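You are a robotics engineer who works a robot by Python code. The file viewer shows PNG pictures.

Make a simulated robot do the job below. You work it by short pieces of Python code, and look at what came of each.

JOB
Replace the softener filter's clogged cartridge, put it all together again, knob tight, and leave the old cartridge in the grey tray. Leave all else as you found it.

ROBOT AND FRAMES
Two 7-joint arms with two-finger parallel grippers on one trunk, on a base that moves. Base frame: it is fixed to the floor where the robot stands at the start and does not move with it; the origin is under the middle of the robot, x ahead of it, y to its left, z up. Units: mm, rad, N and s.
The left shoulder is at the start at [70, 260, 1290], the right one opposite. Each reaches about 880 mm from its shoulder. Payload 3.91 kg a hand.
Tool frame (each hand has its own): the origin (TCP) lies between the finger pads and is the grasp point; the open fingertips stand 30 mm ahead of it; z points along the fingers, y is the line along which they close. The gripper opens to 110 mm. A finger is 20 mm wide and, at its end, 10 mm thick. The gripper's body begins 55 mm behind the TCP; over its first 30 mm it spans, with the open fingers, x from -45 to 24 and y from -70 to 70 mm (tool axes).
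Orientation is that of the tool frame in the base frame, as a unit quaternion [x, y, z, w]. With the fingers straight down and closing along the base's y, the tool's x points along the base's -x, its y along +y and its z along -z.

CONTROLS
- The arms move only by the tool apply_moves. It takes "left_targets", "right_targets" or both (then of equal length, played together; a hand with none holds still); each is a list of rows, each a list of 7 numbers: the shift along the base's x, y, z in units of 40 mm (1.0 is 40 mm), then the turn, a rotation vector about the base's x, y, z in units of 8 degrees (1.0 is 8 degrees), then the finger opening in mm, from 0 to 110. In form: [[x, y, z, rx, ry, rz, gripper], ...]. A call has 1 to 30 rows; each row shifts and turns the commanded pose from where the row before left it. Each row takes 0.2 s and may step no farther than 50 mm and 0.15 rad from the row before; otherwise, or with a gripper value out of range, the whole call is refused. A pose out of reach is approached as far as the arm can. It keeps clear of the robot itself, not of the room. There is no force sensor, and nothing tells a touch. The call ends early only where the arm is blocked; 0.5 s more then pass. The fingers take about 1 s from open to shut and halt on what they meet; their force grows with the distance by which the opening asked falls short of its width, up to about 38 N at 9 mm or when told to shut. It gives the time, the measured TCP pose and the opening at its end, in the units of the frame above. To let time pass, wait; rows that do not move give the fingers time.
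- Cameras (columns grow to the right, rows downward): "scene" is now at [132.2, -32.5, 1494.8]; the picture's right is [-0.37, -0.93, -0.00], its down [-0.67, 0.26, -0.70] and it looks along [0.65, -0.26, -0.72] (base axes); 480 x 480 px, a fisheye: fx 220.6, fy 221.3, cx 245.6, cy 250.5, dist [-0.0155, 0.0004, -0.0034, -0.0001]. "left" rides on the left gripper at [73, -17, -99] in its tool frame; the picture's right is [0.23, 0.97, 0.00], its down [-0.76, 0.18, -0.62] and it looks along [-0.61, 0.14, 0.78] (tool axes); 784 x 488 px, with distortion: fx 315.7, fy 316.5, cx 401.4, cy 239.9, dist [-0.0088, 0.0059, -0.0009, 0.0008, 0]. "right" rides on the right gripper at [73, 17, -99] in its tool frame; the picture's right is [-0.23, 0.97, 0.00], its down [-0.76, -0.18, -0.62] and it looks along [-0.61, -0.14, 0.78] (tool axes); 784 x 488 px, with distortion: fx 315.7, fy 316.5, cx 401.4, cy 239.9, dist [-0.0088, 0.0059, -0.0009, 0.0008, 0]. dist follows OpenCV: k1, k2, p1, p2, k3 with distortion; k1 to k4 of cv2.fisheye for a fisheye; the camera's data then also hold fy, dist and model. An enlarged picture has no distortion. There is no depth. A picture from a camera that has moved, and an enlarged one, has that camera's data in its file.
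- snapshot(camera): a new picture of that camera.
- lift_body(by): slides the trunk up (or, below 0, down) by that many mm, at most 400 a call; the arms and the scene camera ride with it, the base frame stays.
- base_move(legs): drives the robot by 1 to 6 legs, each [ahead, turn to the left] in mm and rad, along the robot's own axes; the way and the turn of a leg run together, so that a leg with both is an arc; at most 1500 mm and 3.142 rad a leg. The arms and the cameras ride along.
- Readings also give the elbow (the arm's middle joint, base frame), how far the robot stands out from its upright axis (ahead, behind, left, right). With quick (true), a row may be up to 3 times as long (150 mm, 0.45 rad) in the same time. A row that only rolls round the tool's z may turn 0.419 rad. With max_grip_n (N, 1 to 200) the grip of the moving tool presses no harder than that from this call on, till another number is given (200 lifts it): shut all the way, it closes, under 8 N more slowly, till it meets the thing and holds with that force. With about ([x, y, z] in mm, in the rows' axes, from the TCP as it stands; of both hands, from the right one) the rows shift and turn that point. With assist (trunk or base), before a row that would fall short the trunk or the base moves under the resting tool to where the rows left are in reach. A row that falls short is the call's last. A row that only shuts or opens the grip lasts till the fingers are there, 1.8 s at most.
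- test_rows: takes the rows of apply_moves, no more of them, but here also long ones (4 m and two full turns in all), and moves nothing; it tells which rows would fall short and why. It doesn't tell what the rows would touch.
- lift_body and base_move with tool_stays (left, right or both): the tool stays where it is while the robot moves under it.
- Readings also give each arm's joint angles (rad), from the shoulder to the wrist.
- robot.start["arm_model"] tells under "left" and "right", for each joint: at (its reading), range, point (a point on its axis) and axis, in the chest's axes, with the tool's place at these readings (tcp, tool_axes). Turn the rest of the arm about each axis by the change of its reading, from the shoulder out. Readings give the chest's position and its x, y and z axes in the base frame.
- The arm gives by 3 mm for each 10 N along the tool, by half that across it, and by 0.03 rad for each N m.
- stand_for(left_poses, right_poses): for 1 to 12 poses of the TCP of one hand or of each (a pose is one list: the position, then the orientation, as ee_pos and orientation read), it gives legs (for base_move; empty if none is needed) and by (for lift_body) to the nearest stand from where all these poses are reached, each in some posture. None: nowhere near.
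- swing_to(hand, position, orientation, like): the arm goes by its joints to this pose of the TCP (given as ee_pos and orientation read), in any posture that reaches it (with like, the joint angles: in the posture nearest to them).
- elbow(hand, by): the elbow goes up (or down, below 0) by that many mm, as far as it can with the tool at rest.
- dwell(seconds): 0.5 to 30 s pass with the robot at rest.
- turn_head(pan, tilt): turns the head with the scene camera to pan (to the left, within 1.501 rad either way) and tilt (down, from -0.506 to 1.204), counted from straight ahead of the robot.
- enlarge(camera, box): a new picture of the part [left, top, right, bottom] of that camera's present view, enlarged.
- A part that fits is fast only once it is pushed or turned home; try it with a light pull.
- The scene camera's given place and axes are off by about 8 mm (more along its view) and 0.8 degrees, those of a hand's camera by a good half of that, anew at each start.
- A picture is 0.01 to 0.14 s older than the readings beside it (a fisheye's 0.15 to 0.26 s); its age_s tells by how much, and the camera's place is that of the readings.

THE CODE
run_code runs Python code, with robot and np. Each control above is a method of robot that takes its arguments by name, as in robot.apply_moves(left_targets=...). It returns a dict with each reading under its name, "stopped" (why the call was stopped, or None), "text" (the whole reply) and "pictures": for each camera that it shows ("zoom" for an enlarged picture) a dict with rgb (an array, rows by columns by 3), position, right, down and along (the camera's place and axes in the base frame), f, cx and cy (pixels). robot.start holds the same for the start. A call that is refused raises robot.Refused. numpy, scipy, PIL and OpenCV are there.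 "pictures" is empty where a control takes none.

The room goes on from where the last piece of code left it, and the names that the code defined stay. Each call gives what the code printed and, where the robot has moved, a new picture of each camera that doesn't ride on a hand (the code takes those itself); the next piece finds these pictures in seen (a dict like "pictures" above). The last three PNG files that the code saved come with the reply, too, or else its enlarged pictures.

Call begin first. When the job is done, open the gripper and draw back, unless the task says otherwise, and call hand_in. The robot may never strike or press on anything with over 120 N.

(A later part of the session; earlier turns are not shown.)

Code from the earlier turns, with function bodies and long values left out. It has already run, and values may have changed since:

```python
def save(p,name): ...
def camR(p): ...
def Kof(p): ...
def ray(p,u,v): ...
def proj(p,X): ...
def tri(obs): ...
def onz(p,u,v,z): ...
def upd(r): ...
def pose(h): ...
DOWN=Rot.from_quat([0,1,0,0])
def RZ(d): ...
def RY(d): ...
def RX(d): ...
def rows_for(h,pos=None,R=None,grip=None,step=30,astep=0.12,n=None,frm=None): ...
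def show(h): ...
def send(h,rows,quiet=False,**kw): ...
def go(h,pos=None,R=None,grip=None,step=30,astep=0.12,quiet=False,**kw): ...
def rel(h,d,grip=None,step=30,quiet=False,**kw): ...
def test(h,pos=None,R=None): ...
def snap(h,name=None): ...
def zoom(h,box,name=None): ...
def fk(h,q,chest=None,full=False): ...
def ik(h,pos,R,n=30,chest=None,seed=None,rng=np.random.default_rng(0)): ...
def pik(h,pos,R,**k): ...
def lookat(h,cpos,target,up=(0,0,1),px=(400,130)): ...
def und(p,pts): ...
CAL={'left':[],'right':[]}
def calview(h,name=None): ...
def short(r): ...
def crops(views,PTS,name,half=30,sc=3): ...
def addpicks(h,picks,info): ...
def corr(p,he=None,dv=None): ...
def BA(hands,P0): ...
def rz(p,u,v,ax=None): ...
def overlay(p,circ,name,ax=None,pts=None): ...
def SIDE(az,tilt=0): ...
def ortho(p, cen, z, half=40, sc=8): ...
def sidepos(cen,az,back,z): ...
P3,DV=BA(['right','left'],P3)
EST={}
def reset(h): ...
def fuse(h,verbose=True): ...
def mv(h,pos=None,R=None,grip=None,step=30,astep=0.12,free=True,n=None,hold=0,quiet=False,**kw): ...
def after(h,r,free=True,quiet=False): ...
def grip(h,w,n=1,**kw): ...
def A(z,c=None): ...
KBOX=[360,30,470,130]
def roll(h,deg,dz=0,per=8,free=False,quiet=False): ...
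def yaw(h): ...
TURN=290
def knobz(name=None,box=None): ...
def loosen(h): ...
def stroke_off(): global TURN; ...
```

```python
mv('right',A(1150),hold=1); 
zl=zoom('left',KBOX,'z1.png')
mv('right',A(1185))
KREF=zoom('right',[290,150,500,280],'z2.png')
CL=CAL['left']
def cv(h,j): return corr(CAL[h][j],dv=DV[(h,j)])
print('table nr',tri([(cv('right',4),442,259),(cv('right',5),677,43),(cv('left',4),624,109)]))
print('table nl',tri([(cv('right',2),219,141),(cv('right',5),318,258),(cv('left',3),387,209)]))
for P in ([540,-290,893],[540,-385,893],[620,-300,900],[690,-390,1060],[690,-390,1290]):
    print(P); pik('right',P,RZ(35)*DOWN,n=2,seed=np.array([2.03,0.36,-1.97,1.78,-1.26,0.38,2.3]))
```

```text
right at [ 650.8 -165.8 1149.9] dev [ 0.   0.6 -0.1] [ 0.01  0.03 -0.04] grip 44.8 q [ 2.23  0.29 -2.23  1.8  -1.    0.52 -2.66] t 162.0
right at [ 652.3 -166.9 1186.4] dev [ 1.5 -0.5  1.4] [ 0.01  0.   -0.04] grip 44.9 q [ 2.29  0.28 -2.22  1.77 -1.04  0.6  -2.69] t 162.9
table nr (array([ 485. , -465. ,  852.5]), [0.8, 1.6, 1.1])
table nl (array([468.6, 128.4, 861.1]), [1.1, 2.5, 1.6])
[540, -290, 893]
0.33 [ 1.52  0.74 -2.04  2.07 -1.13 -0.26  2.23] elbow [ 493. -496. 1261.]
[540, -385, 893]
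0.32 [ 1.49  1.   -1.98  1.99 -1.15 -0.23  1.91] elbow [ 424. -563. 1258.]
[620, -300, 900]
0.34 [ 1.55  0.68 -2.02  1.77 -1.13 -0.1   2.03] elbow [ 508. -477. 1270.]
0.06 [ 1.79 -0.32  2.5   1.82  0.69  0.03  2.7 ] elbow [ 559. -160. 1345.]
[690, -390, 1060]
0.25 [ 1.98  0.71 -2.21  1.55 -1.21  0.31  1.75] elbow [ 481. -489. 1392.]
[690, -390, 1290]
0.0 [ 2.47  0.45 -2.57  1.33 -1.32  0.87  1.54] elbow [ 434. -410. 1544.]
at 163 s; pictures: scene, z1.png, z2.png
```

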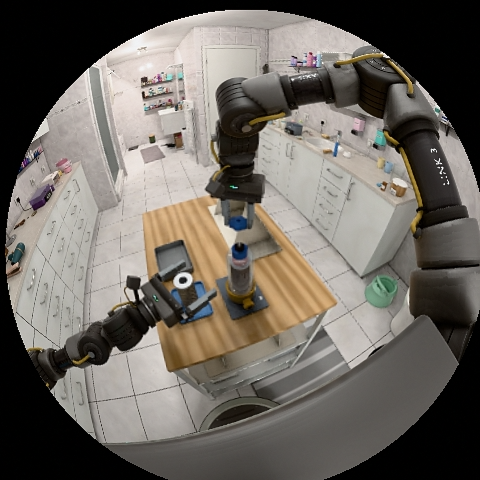

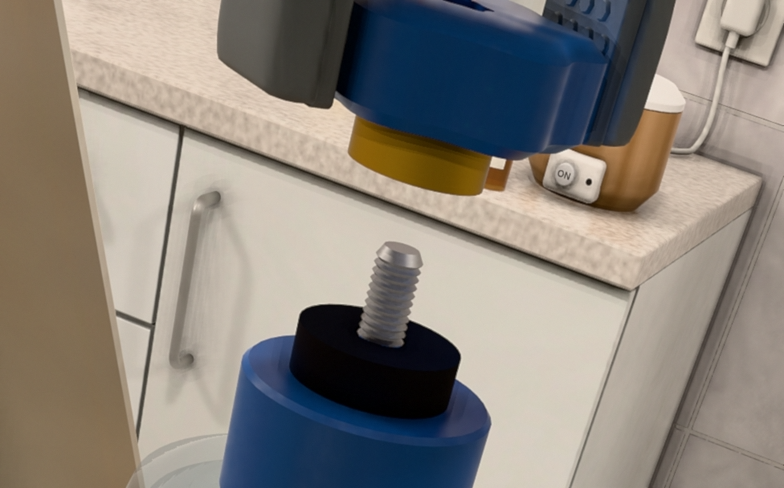

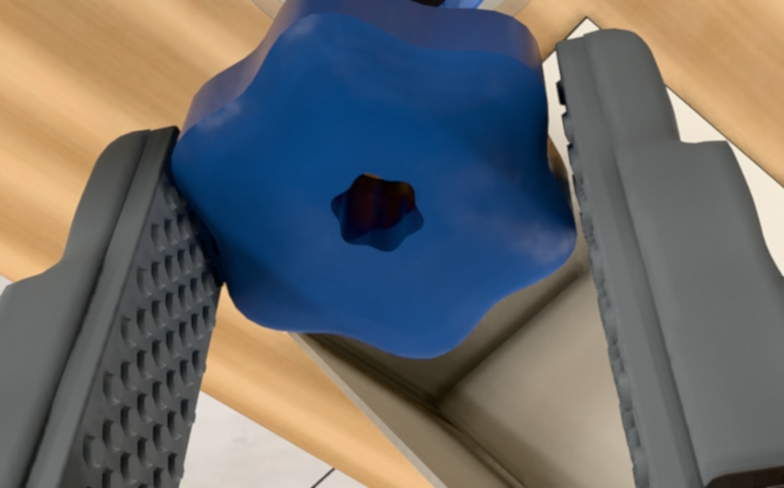

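```python
roll('right',-290,per=15,free=True)
KP=np.array([545,-300.])
mv('right',A(1185,KP),RZ(35)*DOWN)
mv('right',A(960,KP)); mv('right',A(915,KP)); mv('right',A(903,KP),step=6,hold=1)
snap('right','r.png'); zoom('scene',[240,270,330,360],'z1.png')
```

```text
right at [ 650.7 -166.9 1185.8] dev [-0.6 -0.4  0.3] [-0.09 -0.16  0.11] grip 44.9 q [ 2.18  0.34 -2.01  1.74 -1.26  0.53  2.31] t 167.5
right at [ 544.8 -298.7 1183.7] dev [-0.2  1.3 -1.3] [-0.09 -0.13  0.24] grip 44.9 q [ 2.38  0.75 -2.11  2.23 -1.26  0.48  2.35] t 170.0
right at [ 545.7 -300.8  960. ] dev [ 0.7 -0.8  0. ] [-0.03 -0.04  0.18] grip 44.9 q [ 1.78  0.76 -2.15  2.17 -1.12 -0.11  2.3 ] t 172.9
right at [ 545.2 -301.5  914.6] dev [ 0.2 -1.5 -0.4] [-0.06 -0.03  0.12] grip 44.9 q [ 1.66  0.74 -2.16  2.09 -1.07 -0.2   2.24] t 173.9
right at [ 545.9 -300.6  903. ] dev [ 0.9 -0.6  0. ] [ 0.02 -0.04  0.07] grip 44.9 q [ 1.63  0.74 -2.17  2.07 -1.05 -0.22  2.22] t 174.7
at 175 s; pictures: scene, r.png, z1.png
```

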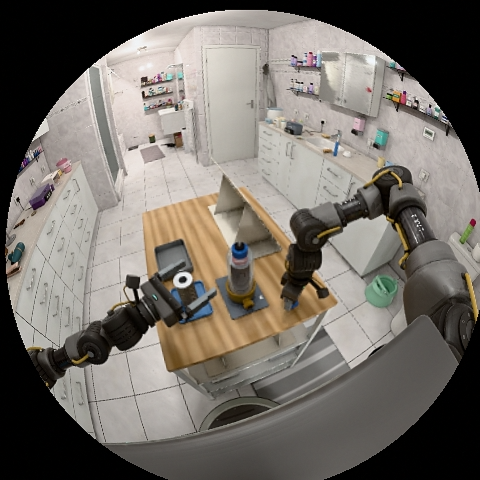

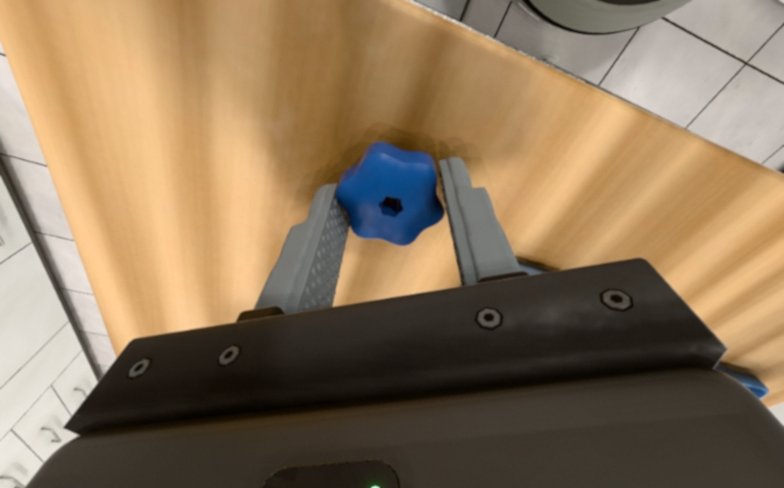

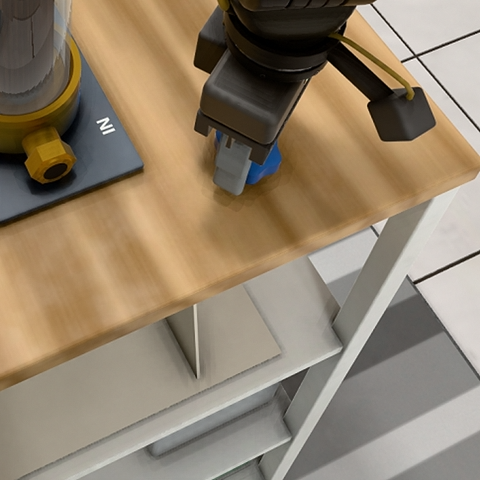

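```python
def touch(h,zmin,st=3):
    last=fuse(h)[0][2]
    while EST[h][0][2]-st>=zmin-1e-6:
        mv(h,EST[h][0]+[0,0,-st],free=False,hold=2)
        z=fuse(h)[0][2]
        if z-EST[h][0][2]>2.0: print('contact at',z.round(1)); EST[h][0][2]=z; return z
        last=z
    print('no contact'); return None
touch('right',885)
```

```text
right at [ 545.4 -300.1  900.4] dev [0.2 0.1 0.4] [0.02 0.01 0.04] grip 44.9 q [ 1.63  0.73 -2.17  2.07 -1.05 -0.22  2.22] t 175.4
right at [ 544.5 -299.3  898.2] dev [-0.8  0.8  1.2] [-0.07  0.    0.04] grip 44.9 q [ 1.62  0.73 -2.17  2.06 -1.05 -0.22  2.22] t 176.1
right at [ 545.1 -299.4  897.7] dev [-0.2  0.8  3.7] [-0.33 -0.13  0.  ] grip 44.9 q [ 1.62  0.73 -2.17  2.06 -1.05 -0.23  2.22] t 176.8
contact at 897.7
at 177 s; pictures: scene
```

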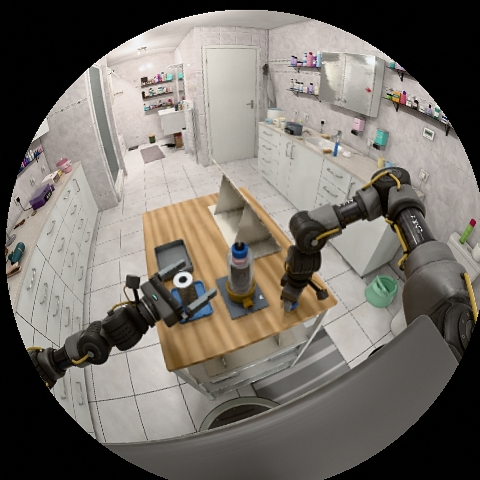

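```python
grip('right',70); loosen('right')
zoom('right',[290,130,500,260],'z2.png')
mv('right',A(960,KP),step=20)
snap('right','r.png')
mv('right',A(1180,KP)); mv('right',A(1180),grip=50); mv('right',A(1150))
WBOX=[360,50,470,150]
zoom('right',[290,110,500,240],'z1.png')
```

```text
right at [ 544.6 -300.3  894.2] dev [-0.7 -0.1 -3.4] [ 0.3  0.1 -0. ] grip 69.8 q [ 1.61  0.74 -2.17  2.05 -1.04 -0.22  2.2 ] t 177.7
right at [ 544.7 -298.8  958.6] dev [-0.3  1.2 -1.4] [-0.42  0.12 -0.12] grip 69.8 q [ 1.75  0.76 -2.13  2.16 -1.14 -0.12  2.3 ] t 179.0
right at [ 545.8 -300.7 1181.1] dev [ 0.8 -0.7  1.1] [-0.14  0.05 -0.01] grip 69.8 q [ 2.37  0.75 -2.12  2.22 -1.26  0.47  2.34] t 181.2
right at [ 651.6 -167.3 1179.2] dev [ 0.8 -0.9 -0.8] [-0.09  0.11 -0.04] grip 49.7 q [ 2.19  0.33 -2.06  1.74 -1.21  0.53  2.33] t 183.1
right at [ 652.  -166.3 1150.2] dev [1.2 0.1 0.2] [-0.07  0.08 -0.06] grip 49.7 q [ 2.15  0.33 -2.08  1.77 -1.16  0.48  2.35] t 183.9
at 184 s; pictures: scene, z2.png, r.png, z1.png
```

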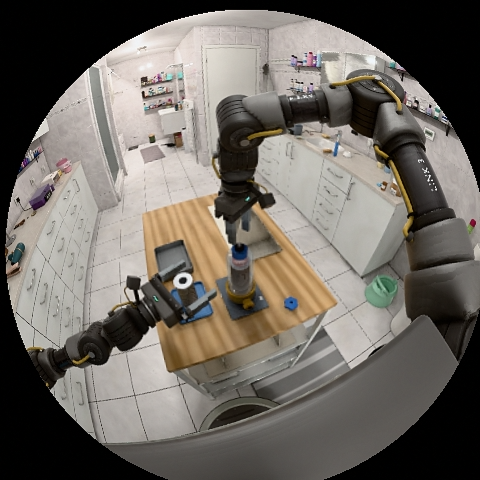

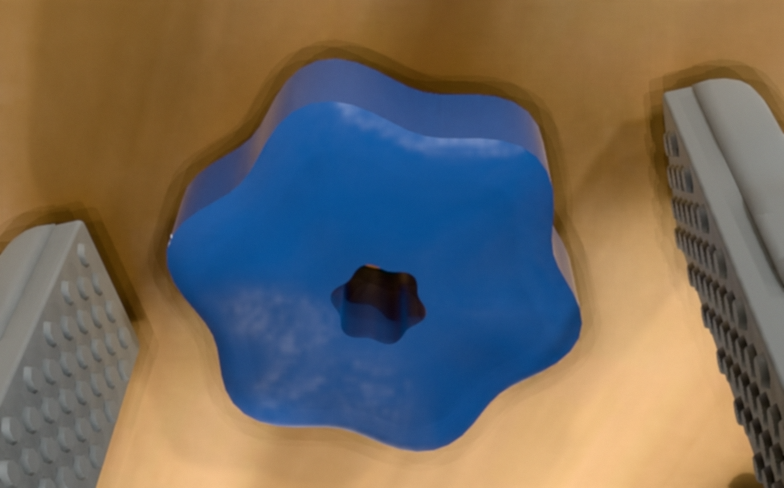

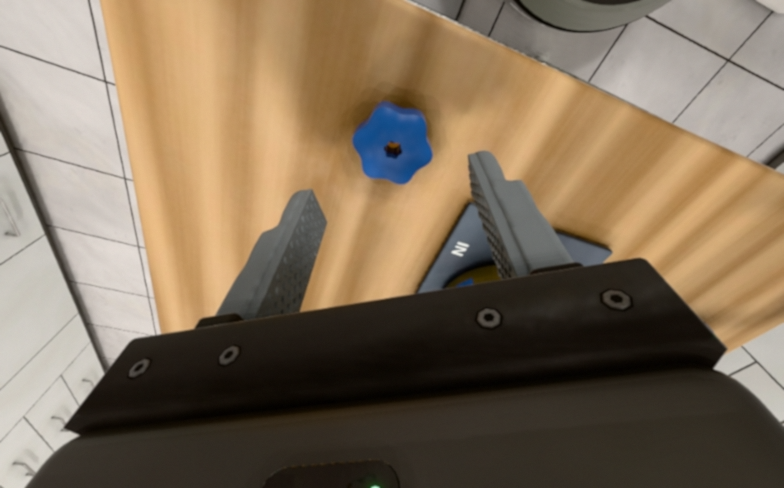

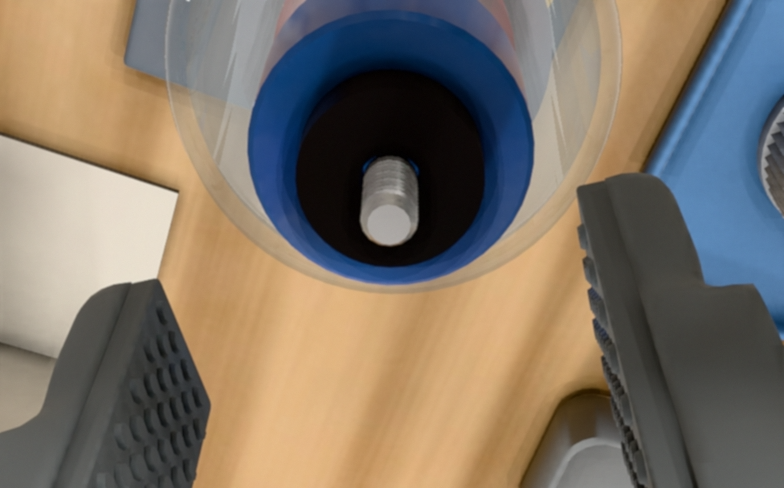

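```python
mv('right',A(1125),RZ(70)*DOWN); mv('right',A(1115),step=5); mv('right',A(1110),step=3,hold=1)
zoom('left',WBOX,'z1.png')
grip('right',36)
zoom('left',WBOX,'z2.png')
```

```text
right at [ 650.1 -165.3 1124.7] dev [-0.7  1.1 -0.3] [ 0.27  0.11 -0.21] grip 49.7 q [ 2.14  0.32 -2.15  1.8  -1.07  0.44  1.78] t 186.0
right at [ 649.1 -166.5 1115.2] dev [-1.7 -0.1  0.2] [ 0.25  0.08 -0.19] grip 49.7 q [ 2.12  0.32 -2.15  1.81 -1.06  0.42  1.79] t 186.9
right at [ 650.5 -166.8 1110. ] dev [-0.3 -0.4 -0. ] [ 0.14  0.02 -0.13] grip 49.7 q [ 2.11  0.32 -2.16  1.8  -1.06  0.41  1.79] t 187.7
right at [ 650.7 -165.8 1110.4] dev [0.  0.7 0.4] [ 0.11 -0.   -0.06] grip 35.9 q [ 2.11  0.32 -2.16  1.8  -1.06  0.41  1.79] t 188.2
at 188 s; pictures: scene, z1.png, z2.png
```

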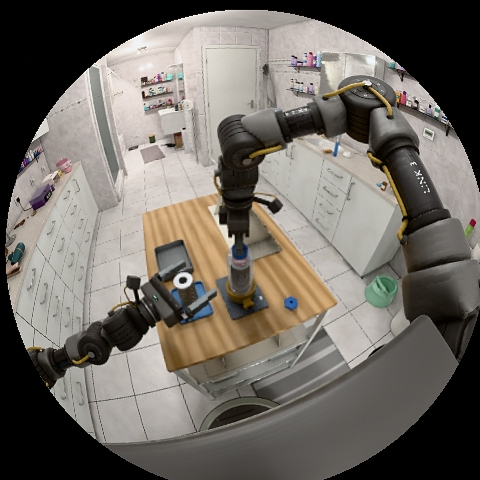

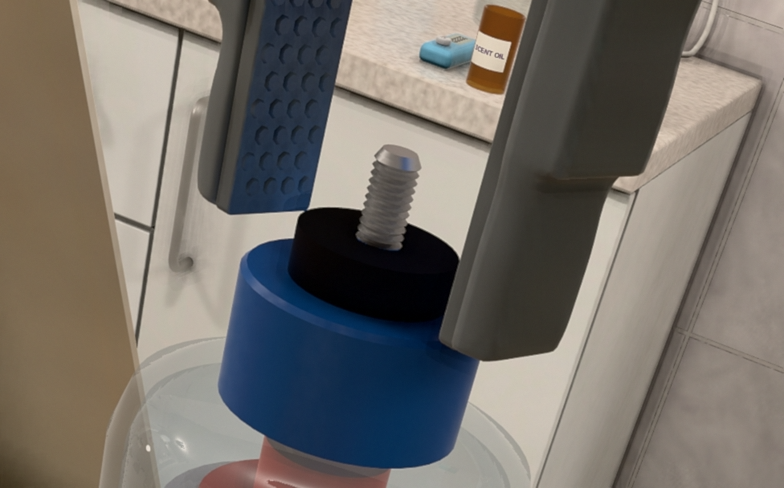

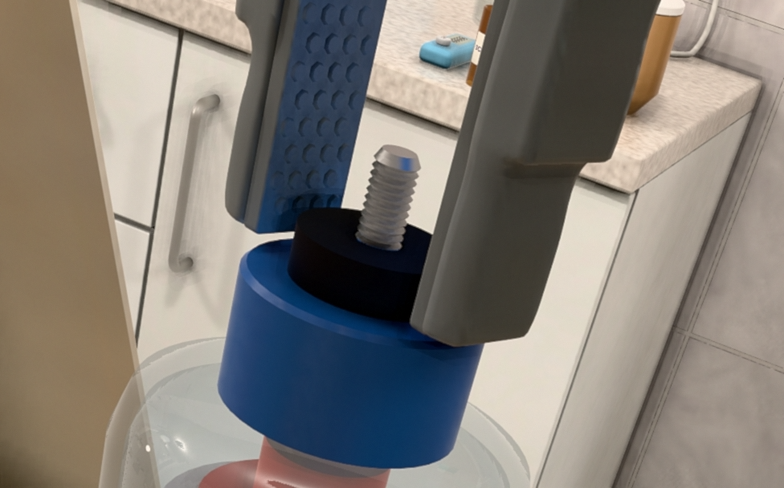

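```python
mv('right',A(1108.5),hold=1)
grip('right',0,max_grip_n=22)
zoom('left',WBOX,'z1.png')
WZ=fuse('right')[0][2]
WREF0=zoom('right',[310,120,470,220])
mv('right',A(1135),step=5,hold=1)
zoom('left',WBOX,'z2.png')
WREF=zoom('right',[310,120,470,220],'z3.png')
```

```text
right at [ 649.8 -165.5 1108.9] dev [-1.   0.9  0.4] [ 0.07 -0.   -0.09] grip 35.9 q [ 2.11  0.32 -2.16  1.8  -1.06  0.4   1.79] t 188.9
right at [ 650.7 -166.5 1108.5] dev [ 0.2 -0.4 -0.1] [ 0.08  0.07 -0.07] grip 26.9 q [ 2.1   0.32 -2.16  1.8  -1.06  0.41  1.79] t 190.0
right at [ 650.2 -167.4 1134.2] dev [-0.6 -1.  -0.8] [ 0.1   0.16 -0.05] grip 26.9 q [ 2.15  0.32 -2.14  1.79 -1.09  0.46  1.78] t 191.6
at 192 s; pictures: scene, z1.png, z2.png, z3.png
```

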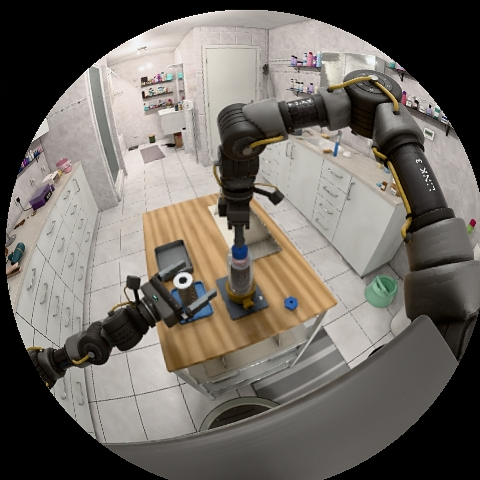

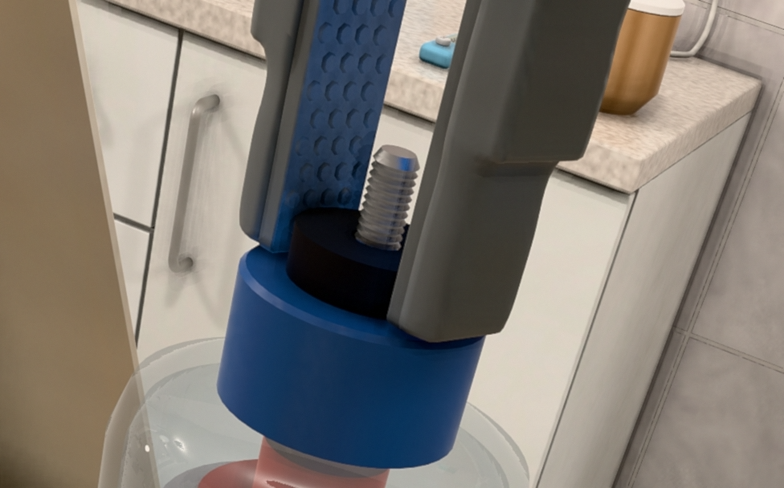

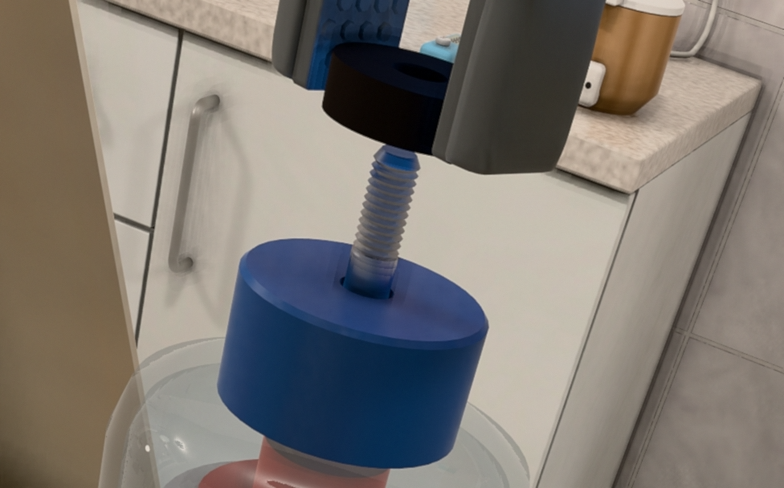

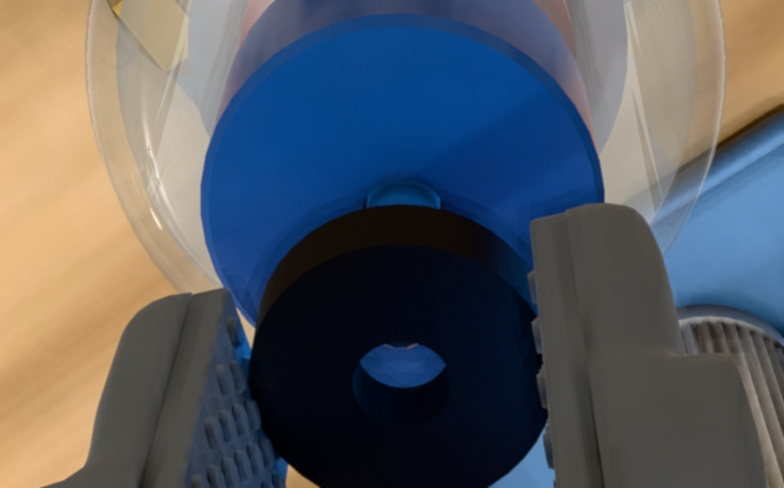

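```python
WP=np.array([555,-380.])
mv('right',A(1170)); mv('right',A(1170,WP)); mv('right',A(930,WP)); mv('right',A(905,WP),step=12); mv('right',A(898,WP),step=4,hold=1)
touch('right',890,st=2)
```

```text
right at [ 650.2 -165.5 1171. ] dev [-0.6  0.9  1. ] [ 0.04  0.08 -0.05] grip 26.9 q [ 2.22  0.31 -2.13  1.77 -1.11  0.54  1.76] t 192.5
right at [ 554.7 -380.1 1170.1] dev [-0.3 -0.1  0.1] [-0.03 -0.13  0.04] grip 26.9 q [ 2.48  0.88 -2.35  2.13 -1.27  0.44  1.45] t 195.3
right at [ 554.8 -380.   931.4] dev [-0.2  0.   1.4] [0.03 0.02 0.01] grip 26.9 q [ 1.66  0.96 -2.1   2.   -1.12 -0.14  1.35] t 197.6
right at [ 556.2 -380.3  904. ] dev [ 1.2 -0.3 -1. ] [-0.03 -0.04 -0.  ] grip 26.9 q [ 1.59  0.94 -2.11  1.96 -1.08 -0.18  1.32] t 199.4
right at [ 554.3 -378.6  897.6] dev [-0.7  1.4 -0.4] [-0.08 -0.07 -0.04] grip 26.9 q [ 1.57  0.93 -2.11  1.94 -1.06 -0.18  1.31] t 200.2
right at [ 553.9 -380.4  896. ] dev [-0.9 -0.8  0.2] [-0.06 -0.08  0.01] grip 26.9 q [ 1.57  0.94 -2.11  1.94 -1.06 -0.19  1.31] t 201.0
right at [ 554.7 -380.6  894. ] dev [-0.1 -1.   0.1] [-0.08 -0.    0.03] grip 26.9 q [ 1.56  0.93 -2.11  1.94 -1.06 -0.19  1.31] t 201.8
right at [ 554.6 -380.1  892.2] dev [-0.2 -0.5  0.3] [-0.01 -0.08 -0.  ] grip 26.9 q [ 1.56  0.93 -2.11  1.93 -1.05 -0.19  1.3 ] t 202.5
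no contact
at 203 s; pictures: scene
```

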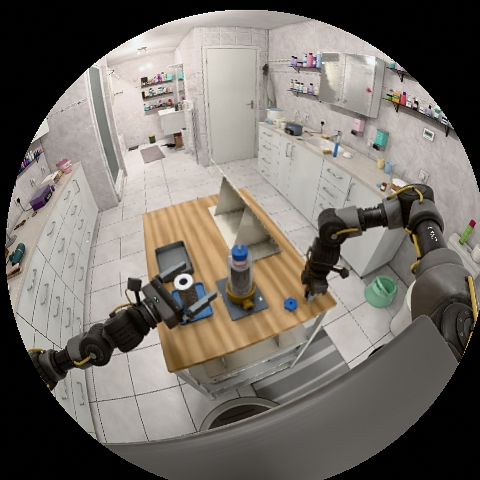

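```python
mv('right',EST['right'][0]+[0,0,-2],free=False,hold=2)
zoom('right',[310,120,470,220],'z1.png')
```

```text
right at [ 554.3 -380.   890.2] dev [-0.5 -0.5  0.3] [-0.02 -0.08 -0.03] grip 26.9 q [ 1.56  0.93 -2.11  1.93 -1.05 -0.19  1.3 ] t 203.2
at 203 s; pictures: scene, z1.png
```

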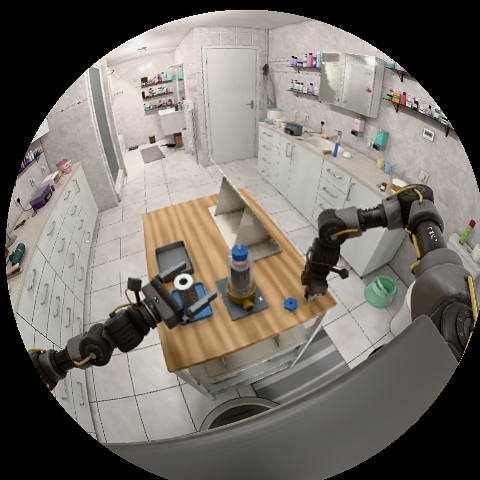

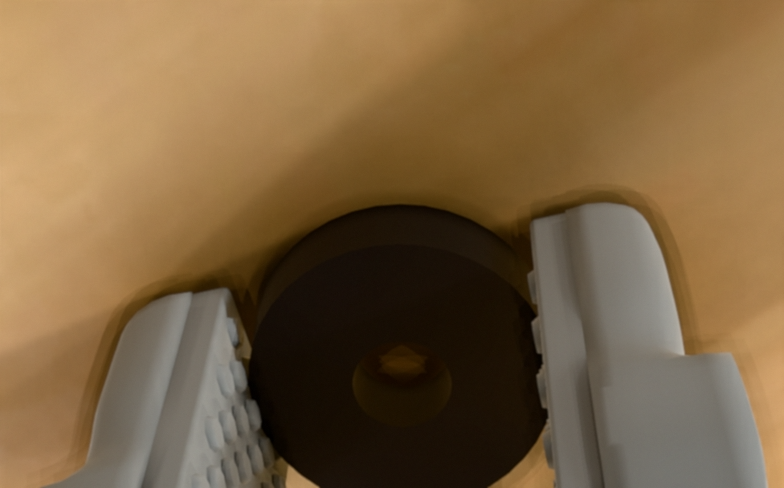

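```python
for i in range(2):
    z0=fuse('right')[0][2]
    mv('right',EST['right'][0]+[0,0,-1.5],free=False,hold=2)
    if fuse('right')[0][2]-EST['right'][0][2]>1.3: print('contact'); break
zoom('right',[310,120,470,220],'z1.png')
```

```text
right at [ 554.3 -380.1  890.2] dev [-0.5 -0.5  1.8] [-0.01 -0.07 -0.03] grip 26.9 q [ 1.56  0.93 -2.11  1.93 -1.05 -0.19  1.3 ] t 203.9
contact
at 204 s; pictures: scene, z1.png
```

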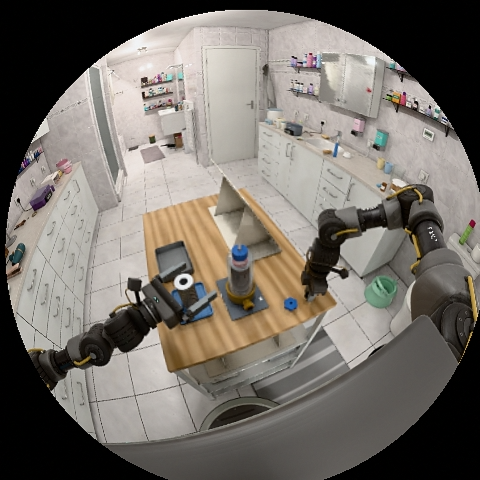

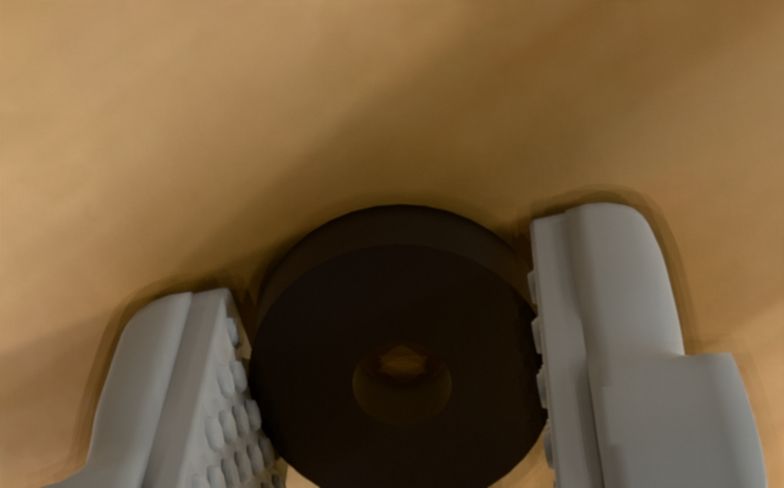

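```python
grip('right',46); loosen('right')
zoom('right',[310,120,470,220],'z1.png')
mv('right',A(940,WP),step=15)
snap('right','r.png')
mv('right',A(1170,WP)); mv('right',A(1170),grip=66); mv('right',A(1130)); mv('right',A(1105)); mv('right',A(1090),step=8,hold=1)
zoom('left',[350,50,480,170],'z2.png')
```

```text
right at [ 553.3 -379.3  890.3] dev [-1.5  0.3  1.9] [-0.09  0.02  0.02] grip 45.6 q [ 1.55  0.93 -2.11  1.93 -1.05 -0.19  1.3 ] t 204.5
right at [ 554.6 -380.9  937.4] dev [-0.4 -0.9 -2.6] [ 0.05 -0.1  -0.04] grip 45.6 q [ 1.66  0.96 -2.09  2.   -1.14 -0.13  1.35] t 205.8
right at [ 557.4 -379.6 1167.9] dev [ 2.4  0.4 -2.1] [0.11 0.05 0.01] grip 45.6 q [ 2.39  0.91 -2.22  2.12 -1.35  0.42  1.44] t 208.1
right at [ 649.2 -168.6 1169.8] dev [-1.6 -2.2 -0.2] [ 0.1   0.11 -0.05] grip 65.6 q [ 2.17  0.34 -2.04  1.76 -1.21  0.5   1.73] t 210.3
right at [ 652.1 -165.1 1130.1] dev [1.3 1.3 0.1] [-0.04  0.16 -0.  ] grip 65.6 q [ 2.1   0.34 -2.07  1.78 -1.16  0.42  1.76] t 211.1
right at [ 650.3 -166.2 1106.5] dev [-0.5  0.2  1.5] [-0.01 -0.09  0.02] grip 65.6 q [ 2.05  0.34 -2.08  1.79 -1.14  0.37  1.76] t 212.0
right at [ 650.8 -165.7 1090.1] dev [-0.   0.7  0.1] [ 0.05  0.01 -0.01] grip 65.6 q [ 2.02  0.34 -2.08  1.79 -1.13  0.34  1.77] t 212.8
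at 213 s; pictures: scene, z1.png, r.png, z2.png
```

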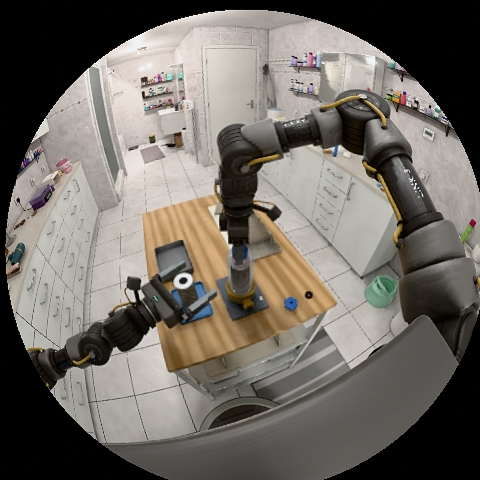

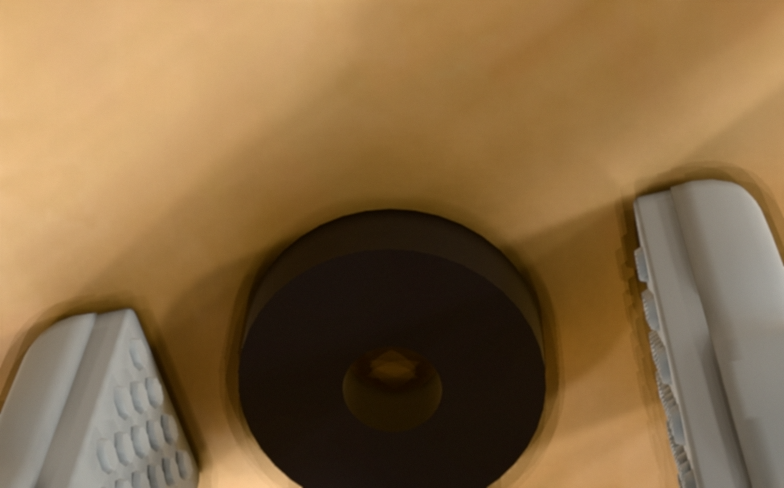

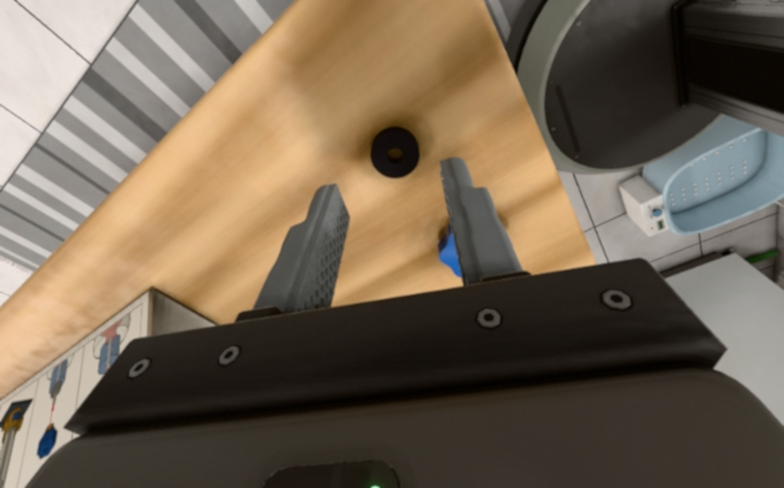

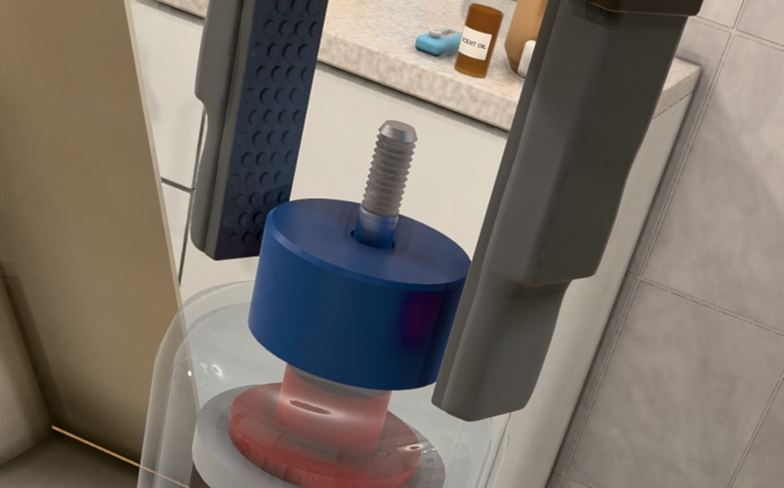

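```python
mv('right',A(1088.5),hold=1)
grip('right',0,max_grip_n=200)
BZ=fuse('right')[0]; print(BZ)
BREF0=zoom('right',[290,120,500,270])
test('right',A(1310))
mv('right',A(1098),step=3,hold=1,free=False)
mv('right',A(1115),step=6,hold=1,free=False)
snap('left','l.png'); BREF=zoom('right',[290,120,500,270],'z1.png')
```

```text
right at [ 650.3 -166.3 1088.6] dev [-0.5  0.1  0.1] [ 0.04 -0.01 -0.03] grip 65.6 q [ 2.01  0.34 -2.08  1.79 -1.13  0.33  1.77] t 213.3
right at [ 650.4 -166.  1088.6] dev [-0.3  0.3  0.1] [ 0.05  0.08 -0.02] grip 42.9 q [ 2.01  0.34 -2.08  1.79 -1.13  0.34  1.77] t 214.9
[ 650.39057948 -166.04876657 1088.63894476]
every row is in reach
right at [ 652.1 -166.9 1098.3] dev [ 1.3 -0.5  0.3] [ 0.06  0.15 -0.01] grip 42.9 q [ 2.04  0.34 -2.1   1.79 -1.12  0.36  1.77] t 216.2
right at [ 652.1 -167.  1113.6] dev [ 1.3 -0.6 -1.4] [0.09 0.12 0.02] grip 42.9 q [ 2.07  0.34 -2.08  1.78 -1.14  0.39  1.76] t 217.5
at 218 s; pictures: scene, l.png, z1.png
```

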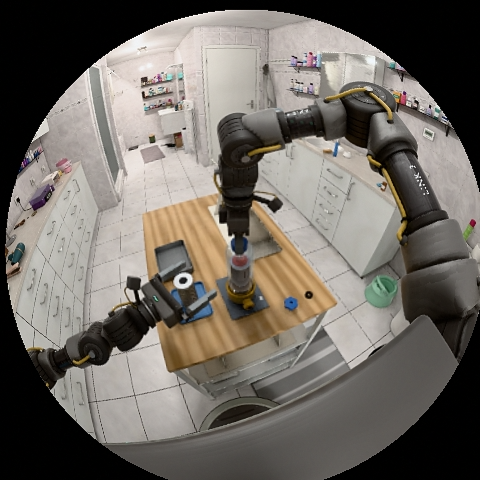

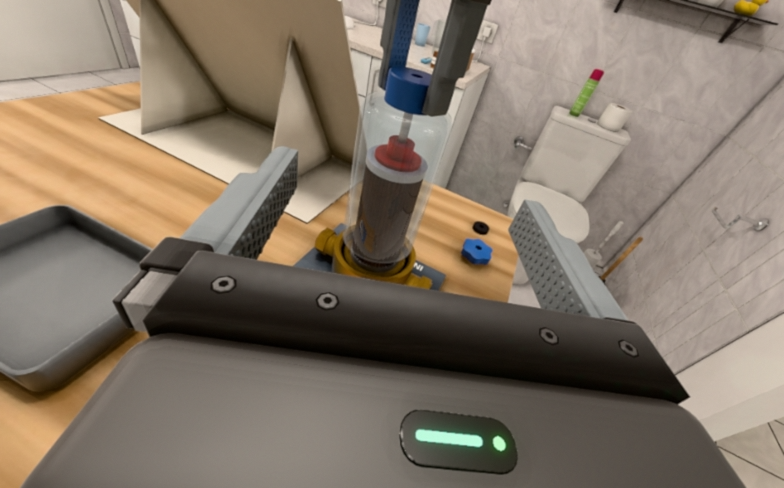

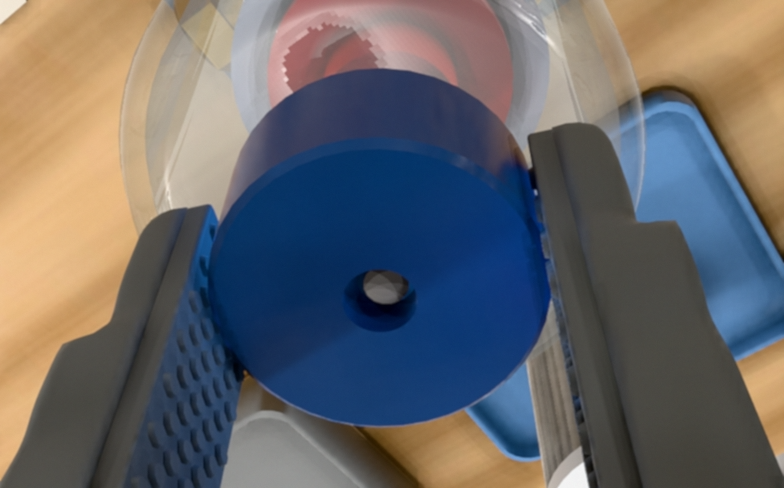

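```python
mv('right',A(1180),step=12); mv('right',A(1250),step=12); snap('left','l0.png'); mv('right',A(1315),step=12,hold=1)
snap('left','l.png'); ZB=zoom('left',[340,0,500,140],'z1.png')
```

```text
right at [ 651.  -165.8 1178.1] dev [ 0.2  0.6 -1.9] [-0.05 -0.19  0.02] grip 42.9 q [ 2.18  0.34 -2.04  1.75 -1.22  0.52  1.72] t 219.1
right at [ 650.9 -165.3 1249.1] dev [ 0.1  1.1 -0.9] [-0.05 -0.17  0.08] grip 42.9 q [ 2.34  0.29 -2.09  1.67 -1.24  0.7   1.65] t 220.8
right at [ 651.6 -167.3 1314.9] dev [ 0.8 -0.9 -0.1] [-0.06 -0.16  0.02] grip 42.9 q [ 2.48  0.22 -2.19  1.54 -1.25  0.89  1.53] t 222.7
at 223 s; pictures: scene, l0.png, l.png, z1.png
```

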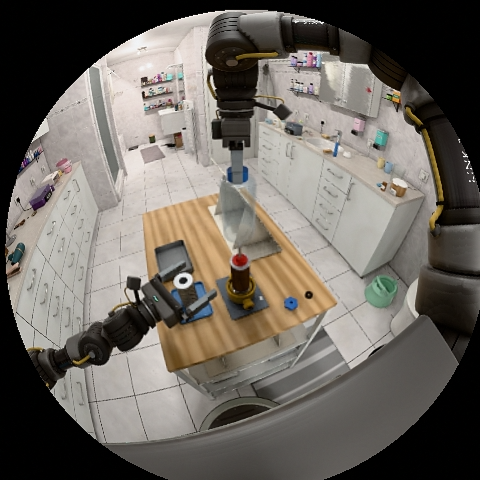

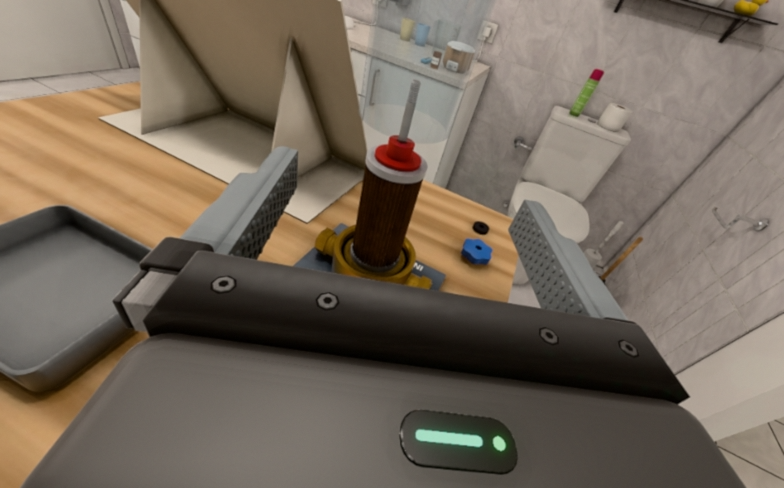

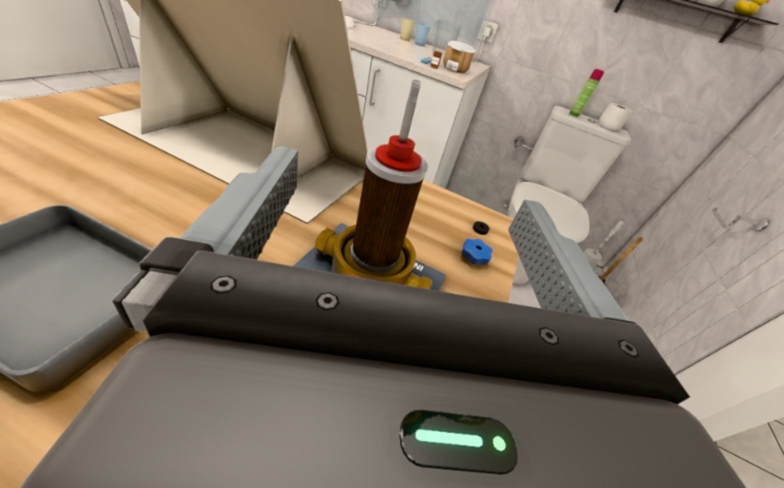

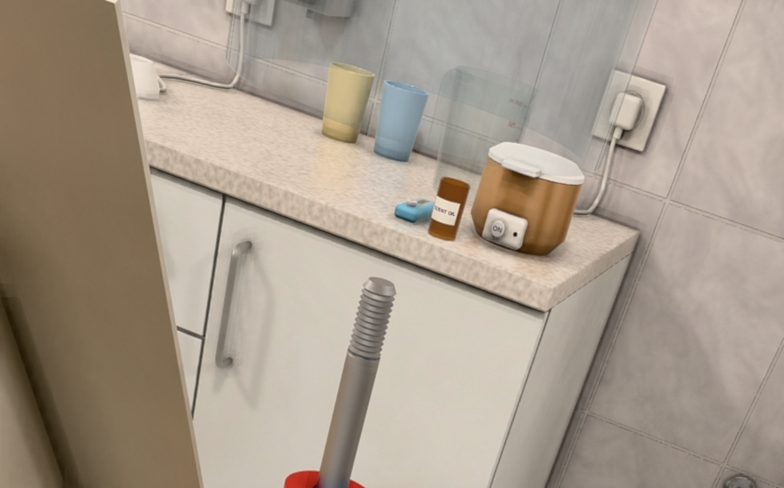

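```python
zc=corr(ZB); print('rod tip',rz(zc,379,284),'rim',rz(zc,228,57),rz(zc,592,128))
BP=np.array([660,-350.])
mv('right',A(1315,[635,-290]),step=20); mv('right',A(1200,BP),step=20); mv('right',A(1080,BP),step=20); mv('right',A(1058,BP),step=8,hold=1)
snap('left','l.png')
touch('right',1034,st=3)
```

```text
rod tip (0.9, 1099.5) rim (40.9, 1133.6) (-33.6, 1139.1)
right at [ 634.2 -290.4 1315.4] dev [-0.8 -0.4  0.4] [-0.   -0.08 -0.01] grip 42.9 q [ 2.58  0.44 -2.36  1.66 -1.28  0.85  1.33] t 225.3
right at [ 661.5 -350.5 1200.8] dev [ 1.5 -0.5  0.8] [-0.06 -0.08  0.02] grip 42.9 q [ 2.37  0.6  -2.38  1.69 -1.2   0.59  1.29] t 227.3
right at [ 660.2 -349.4 1079.8] dev [ 0.2  0.6 -0.2] [ 0.03 -0.07 -0.02] grip 42.9 q [ 2.06  0.7  -2.23  1.75 -1.18  0.3   1.34] t 229.1
right at [ 659.5 -349.7 1057.1] dev [-0.5  0.3 -0.9] [ 0.   -0.    0.03] grip 42.9 q [ 2.02  0.7  -2.23  1.75 -1.15  0.26  1.34] t 230.1
right at [ 660.3 -351.4 1055.1] dev [ 0.5 -1.5  0.4] [ 0.03 -0.03 -0.01] grip 42.9 q [ 2.01  0.7  -2.23  1.75 -1.15  0.26  1.34] t 230.8
right at [ 659.4 -350.9 1052.8] dev [-0.4 -1.   1. ] [ 0.01 -0.02  0.04] grip 42.9 q [ 2.    0.7  -2.23  1.75 -1.15  0.26  1.34] t 231.7
right at [ 658.7 -350.6 1048.8] dev [-1.2 -0.7  0. ] [-0.05  0.03 -0.03] grip 42.9 q [ 2.    0.7  -2.23  1.75 -1.14  0.25  1.34] t 232.4
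right at [ 658.5 -350.8 1047.4] dev [-1.3 -0.9  1.6] [-0.   -0.05 -0.03] grip 42.9 q [ 1.99  0.71 -2.23  1.75 -1.14  0.24  1.34] t 233.1
right at [ 659.4 -351.4 1043.4] dev [-0.5 -1.5  0.6] [ 0.    0.02 -0.05] grip 42.9 q [ 1.98  0.7  -2.23  1.74 -1.14  0.24  1.34] t 233.8
right at [ 659.7 -351.3 1042.9] dev [-0.1 -1.4  3.2] [ 0.    0.05 -0.05] grip 42.9 q [ 1.98  0.7  -2.23  1.74 -1.14  0.24  1.34] t 234.5
contact at 1042.9
at 235 s; pictures: scene, l.png
```

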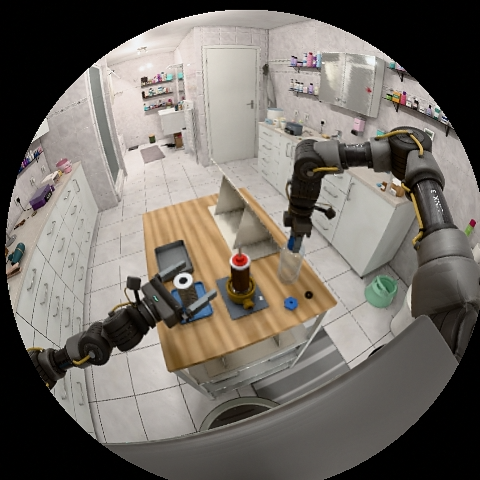

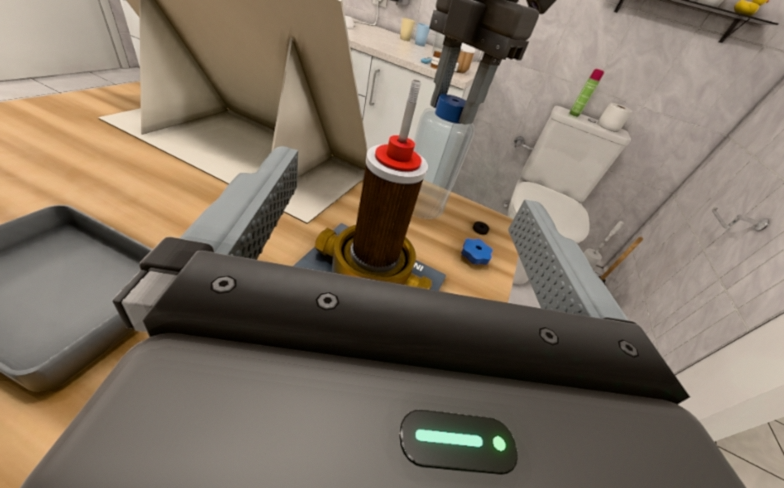

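```python
mv('right',EST['right'][0]+[0,0,1.5],free=False,hold=1)
zoom('right',[290,120,500,270],'z0.png')
grip('right',66); loosen('right'); BPOSE=fuse('right')
BREF1=zoom('right',[290,120,500,270],'z1.png')
mv('right',A(1100,BP),step=15); mv('right',A(1170,BP)); mv('right',A(1170),grip=50); mv('right',A(1120)); mv('right',A(1085),step=12,hold=1)
PBOX=[340,90,470,200]
ZP=zoom('left',PBOX,'z2.png')
```

```text
right at [ 659.4 -350.9 1043.3] dev [-0.4 -1.  -1.1] [-0.1  -0.18 -0.04] grip 42.9 q [ 1.98  0.7  -2.23  1.74 -1.14  0.24  1.34] t 235.0
right at [ 659.2 -350.3 1040.4] dev [-0.7 -0.4 -4. ] [-0.11 -0.11  0.03] grip 65.9 q [ 1.98  0.7  -2.23  1.74 -1.13  0.24  1.34] t 235.8
right at [ 660.1 -350.2 1102.5] dev [ 0.1 -0.2  2.5] [-0.05 -0.02 -0.07] grip 65.9 q [ 2.09  0.7  -2.19  1.74 -1.24  0.33  1.32] t 237.1
right at [ 660.8 -350.3 1169.9] dev [ 0.8 -0.3 -0.1] [ 0.01  0.05 -0.01] grip 65.9 q [ 2.22  0.68 -2.2   1.7  -1.32  0.46  1.28] t 238.4
right at [ 651.1 -166.3 1169.4] dev [ 0.3  0.1 -0.6] [ 0.04 -0.01 -0.02] grip 50.2 q [ 2.14  0.35 -2.    1.75 -1.26  0.48  1.72] t 241.0
right at [ 652.  -166.6 1119.5] dev [ 1.2 -0.2 -0.5] [-0.03  0.06 -0.02] grip 50.2 q [ 2.05  0.35 -2.03  1.78 -1.2   0.38  1.75] t 241.8
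right at [ 650.8 -166.5 1084.4] dev [ 0.  -0.1 -0.6] [0.04 0.   0.01] grip 50.2 q [ 1.98  0.35 -2.04  1.79 -1.17  0.3   1.76] t 243.0
at 243 s; pictures: scene, z0.png, z1.png, z2.png
```

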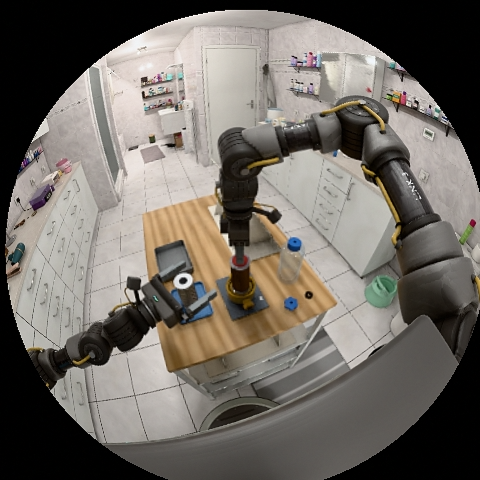

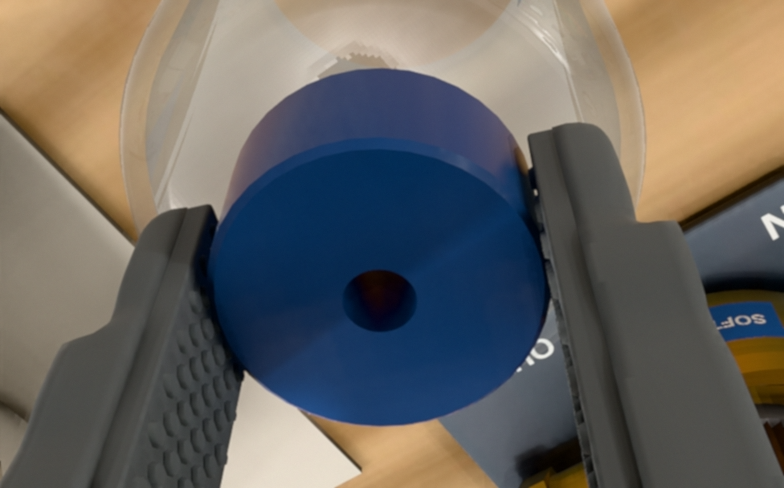

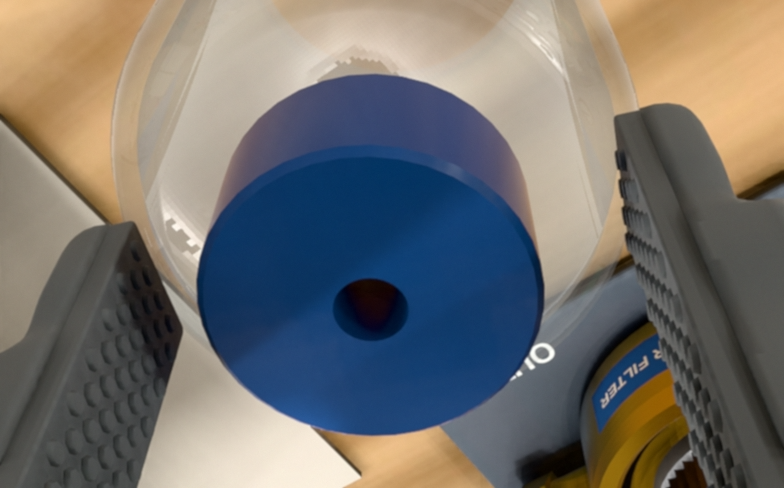

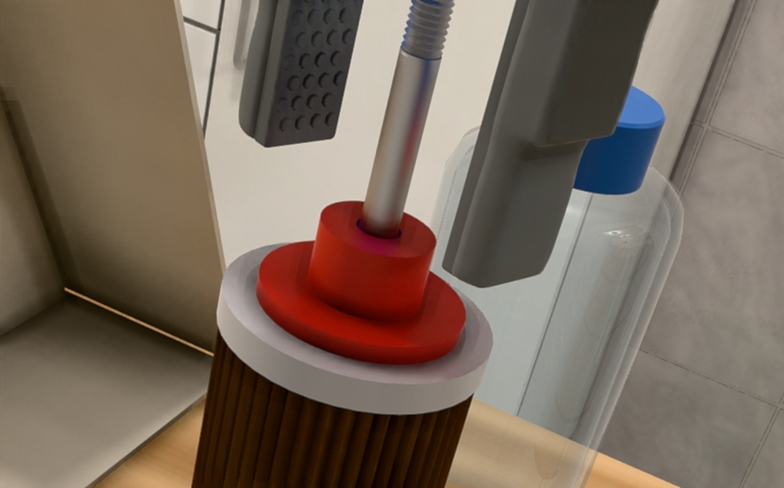

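```python
zc=corr(ZP)
for n,pts in {'neck top':[(321,214),(436,243)],'neck bot':[(309,278),(422,303)],'flange top':[(259,270),(466,318)],'cart top':[(220,283),(492,345)]}.items(): print(n,[rz(zc,*q) for q in pts])
mv('right',A(1074),step=6,hold=1); mv('right',A(1068.5),step=3,hold=1)
grip('right',0,max_grip_n=25)
PZ=fuse('right')[0]
zoom('left',PBOX,'z0.png')
mv('right',A(1080),step=3,hold=1,free=False)
zoom('left',PBOX,'z1.png'); PREF=zoom('right',[310,120,470,230],'z2.png')
```

```text
neck top [(12.2, 1050.0), (-11.4, 1050.3)]
neck bot [(11.9, 1036.1), (-11.8, 1037.1)]
flange top [(22.2, 1035.7), (-21.4, 1036.9)]
cart top [(29.6, 1031.4), (-28.2, 1033.1)]
right at [ 651.  -166.4 1074. ] dev [0.2 0.  0. ] [-0.05 -0.    0.01] grip 50.2 q [ 1.96  0.35 -2.05  1.79 -1.16  0.28  1.76] t 243.7
right at [ 650.8 -165.1 1069.1] dev [0.  1.3 0.6] [-0.03 -0.04 -0.01] grip 50.2 q [ 1.95  0.35 -2.05  1.79 -1.16  0.27  1.76] t 244.5
right at [ 651.1 -164.8 1068.7] dev [ 0.3  1.2 -0. ] [-0.03 -0.02 -0.02] grip 21.5 q [ 1.95  0.35 -2.05  1.78 -1.16  0.27  1.76] t 246.0
right at [ 650.3 -165.6 1079. ] dev [-0.5  0.8 -1. ] [ 0.08  0.08 -0.03] grip 21.5 q [ 1.97  0.35 -2.04  1.79 -1.17  0.29  1.76] t 247.7
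at 248 s; pictures: scene, z0.png, z1.png, z2.png
```

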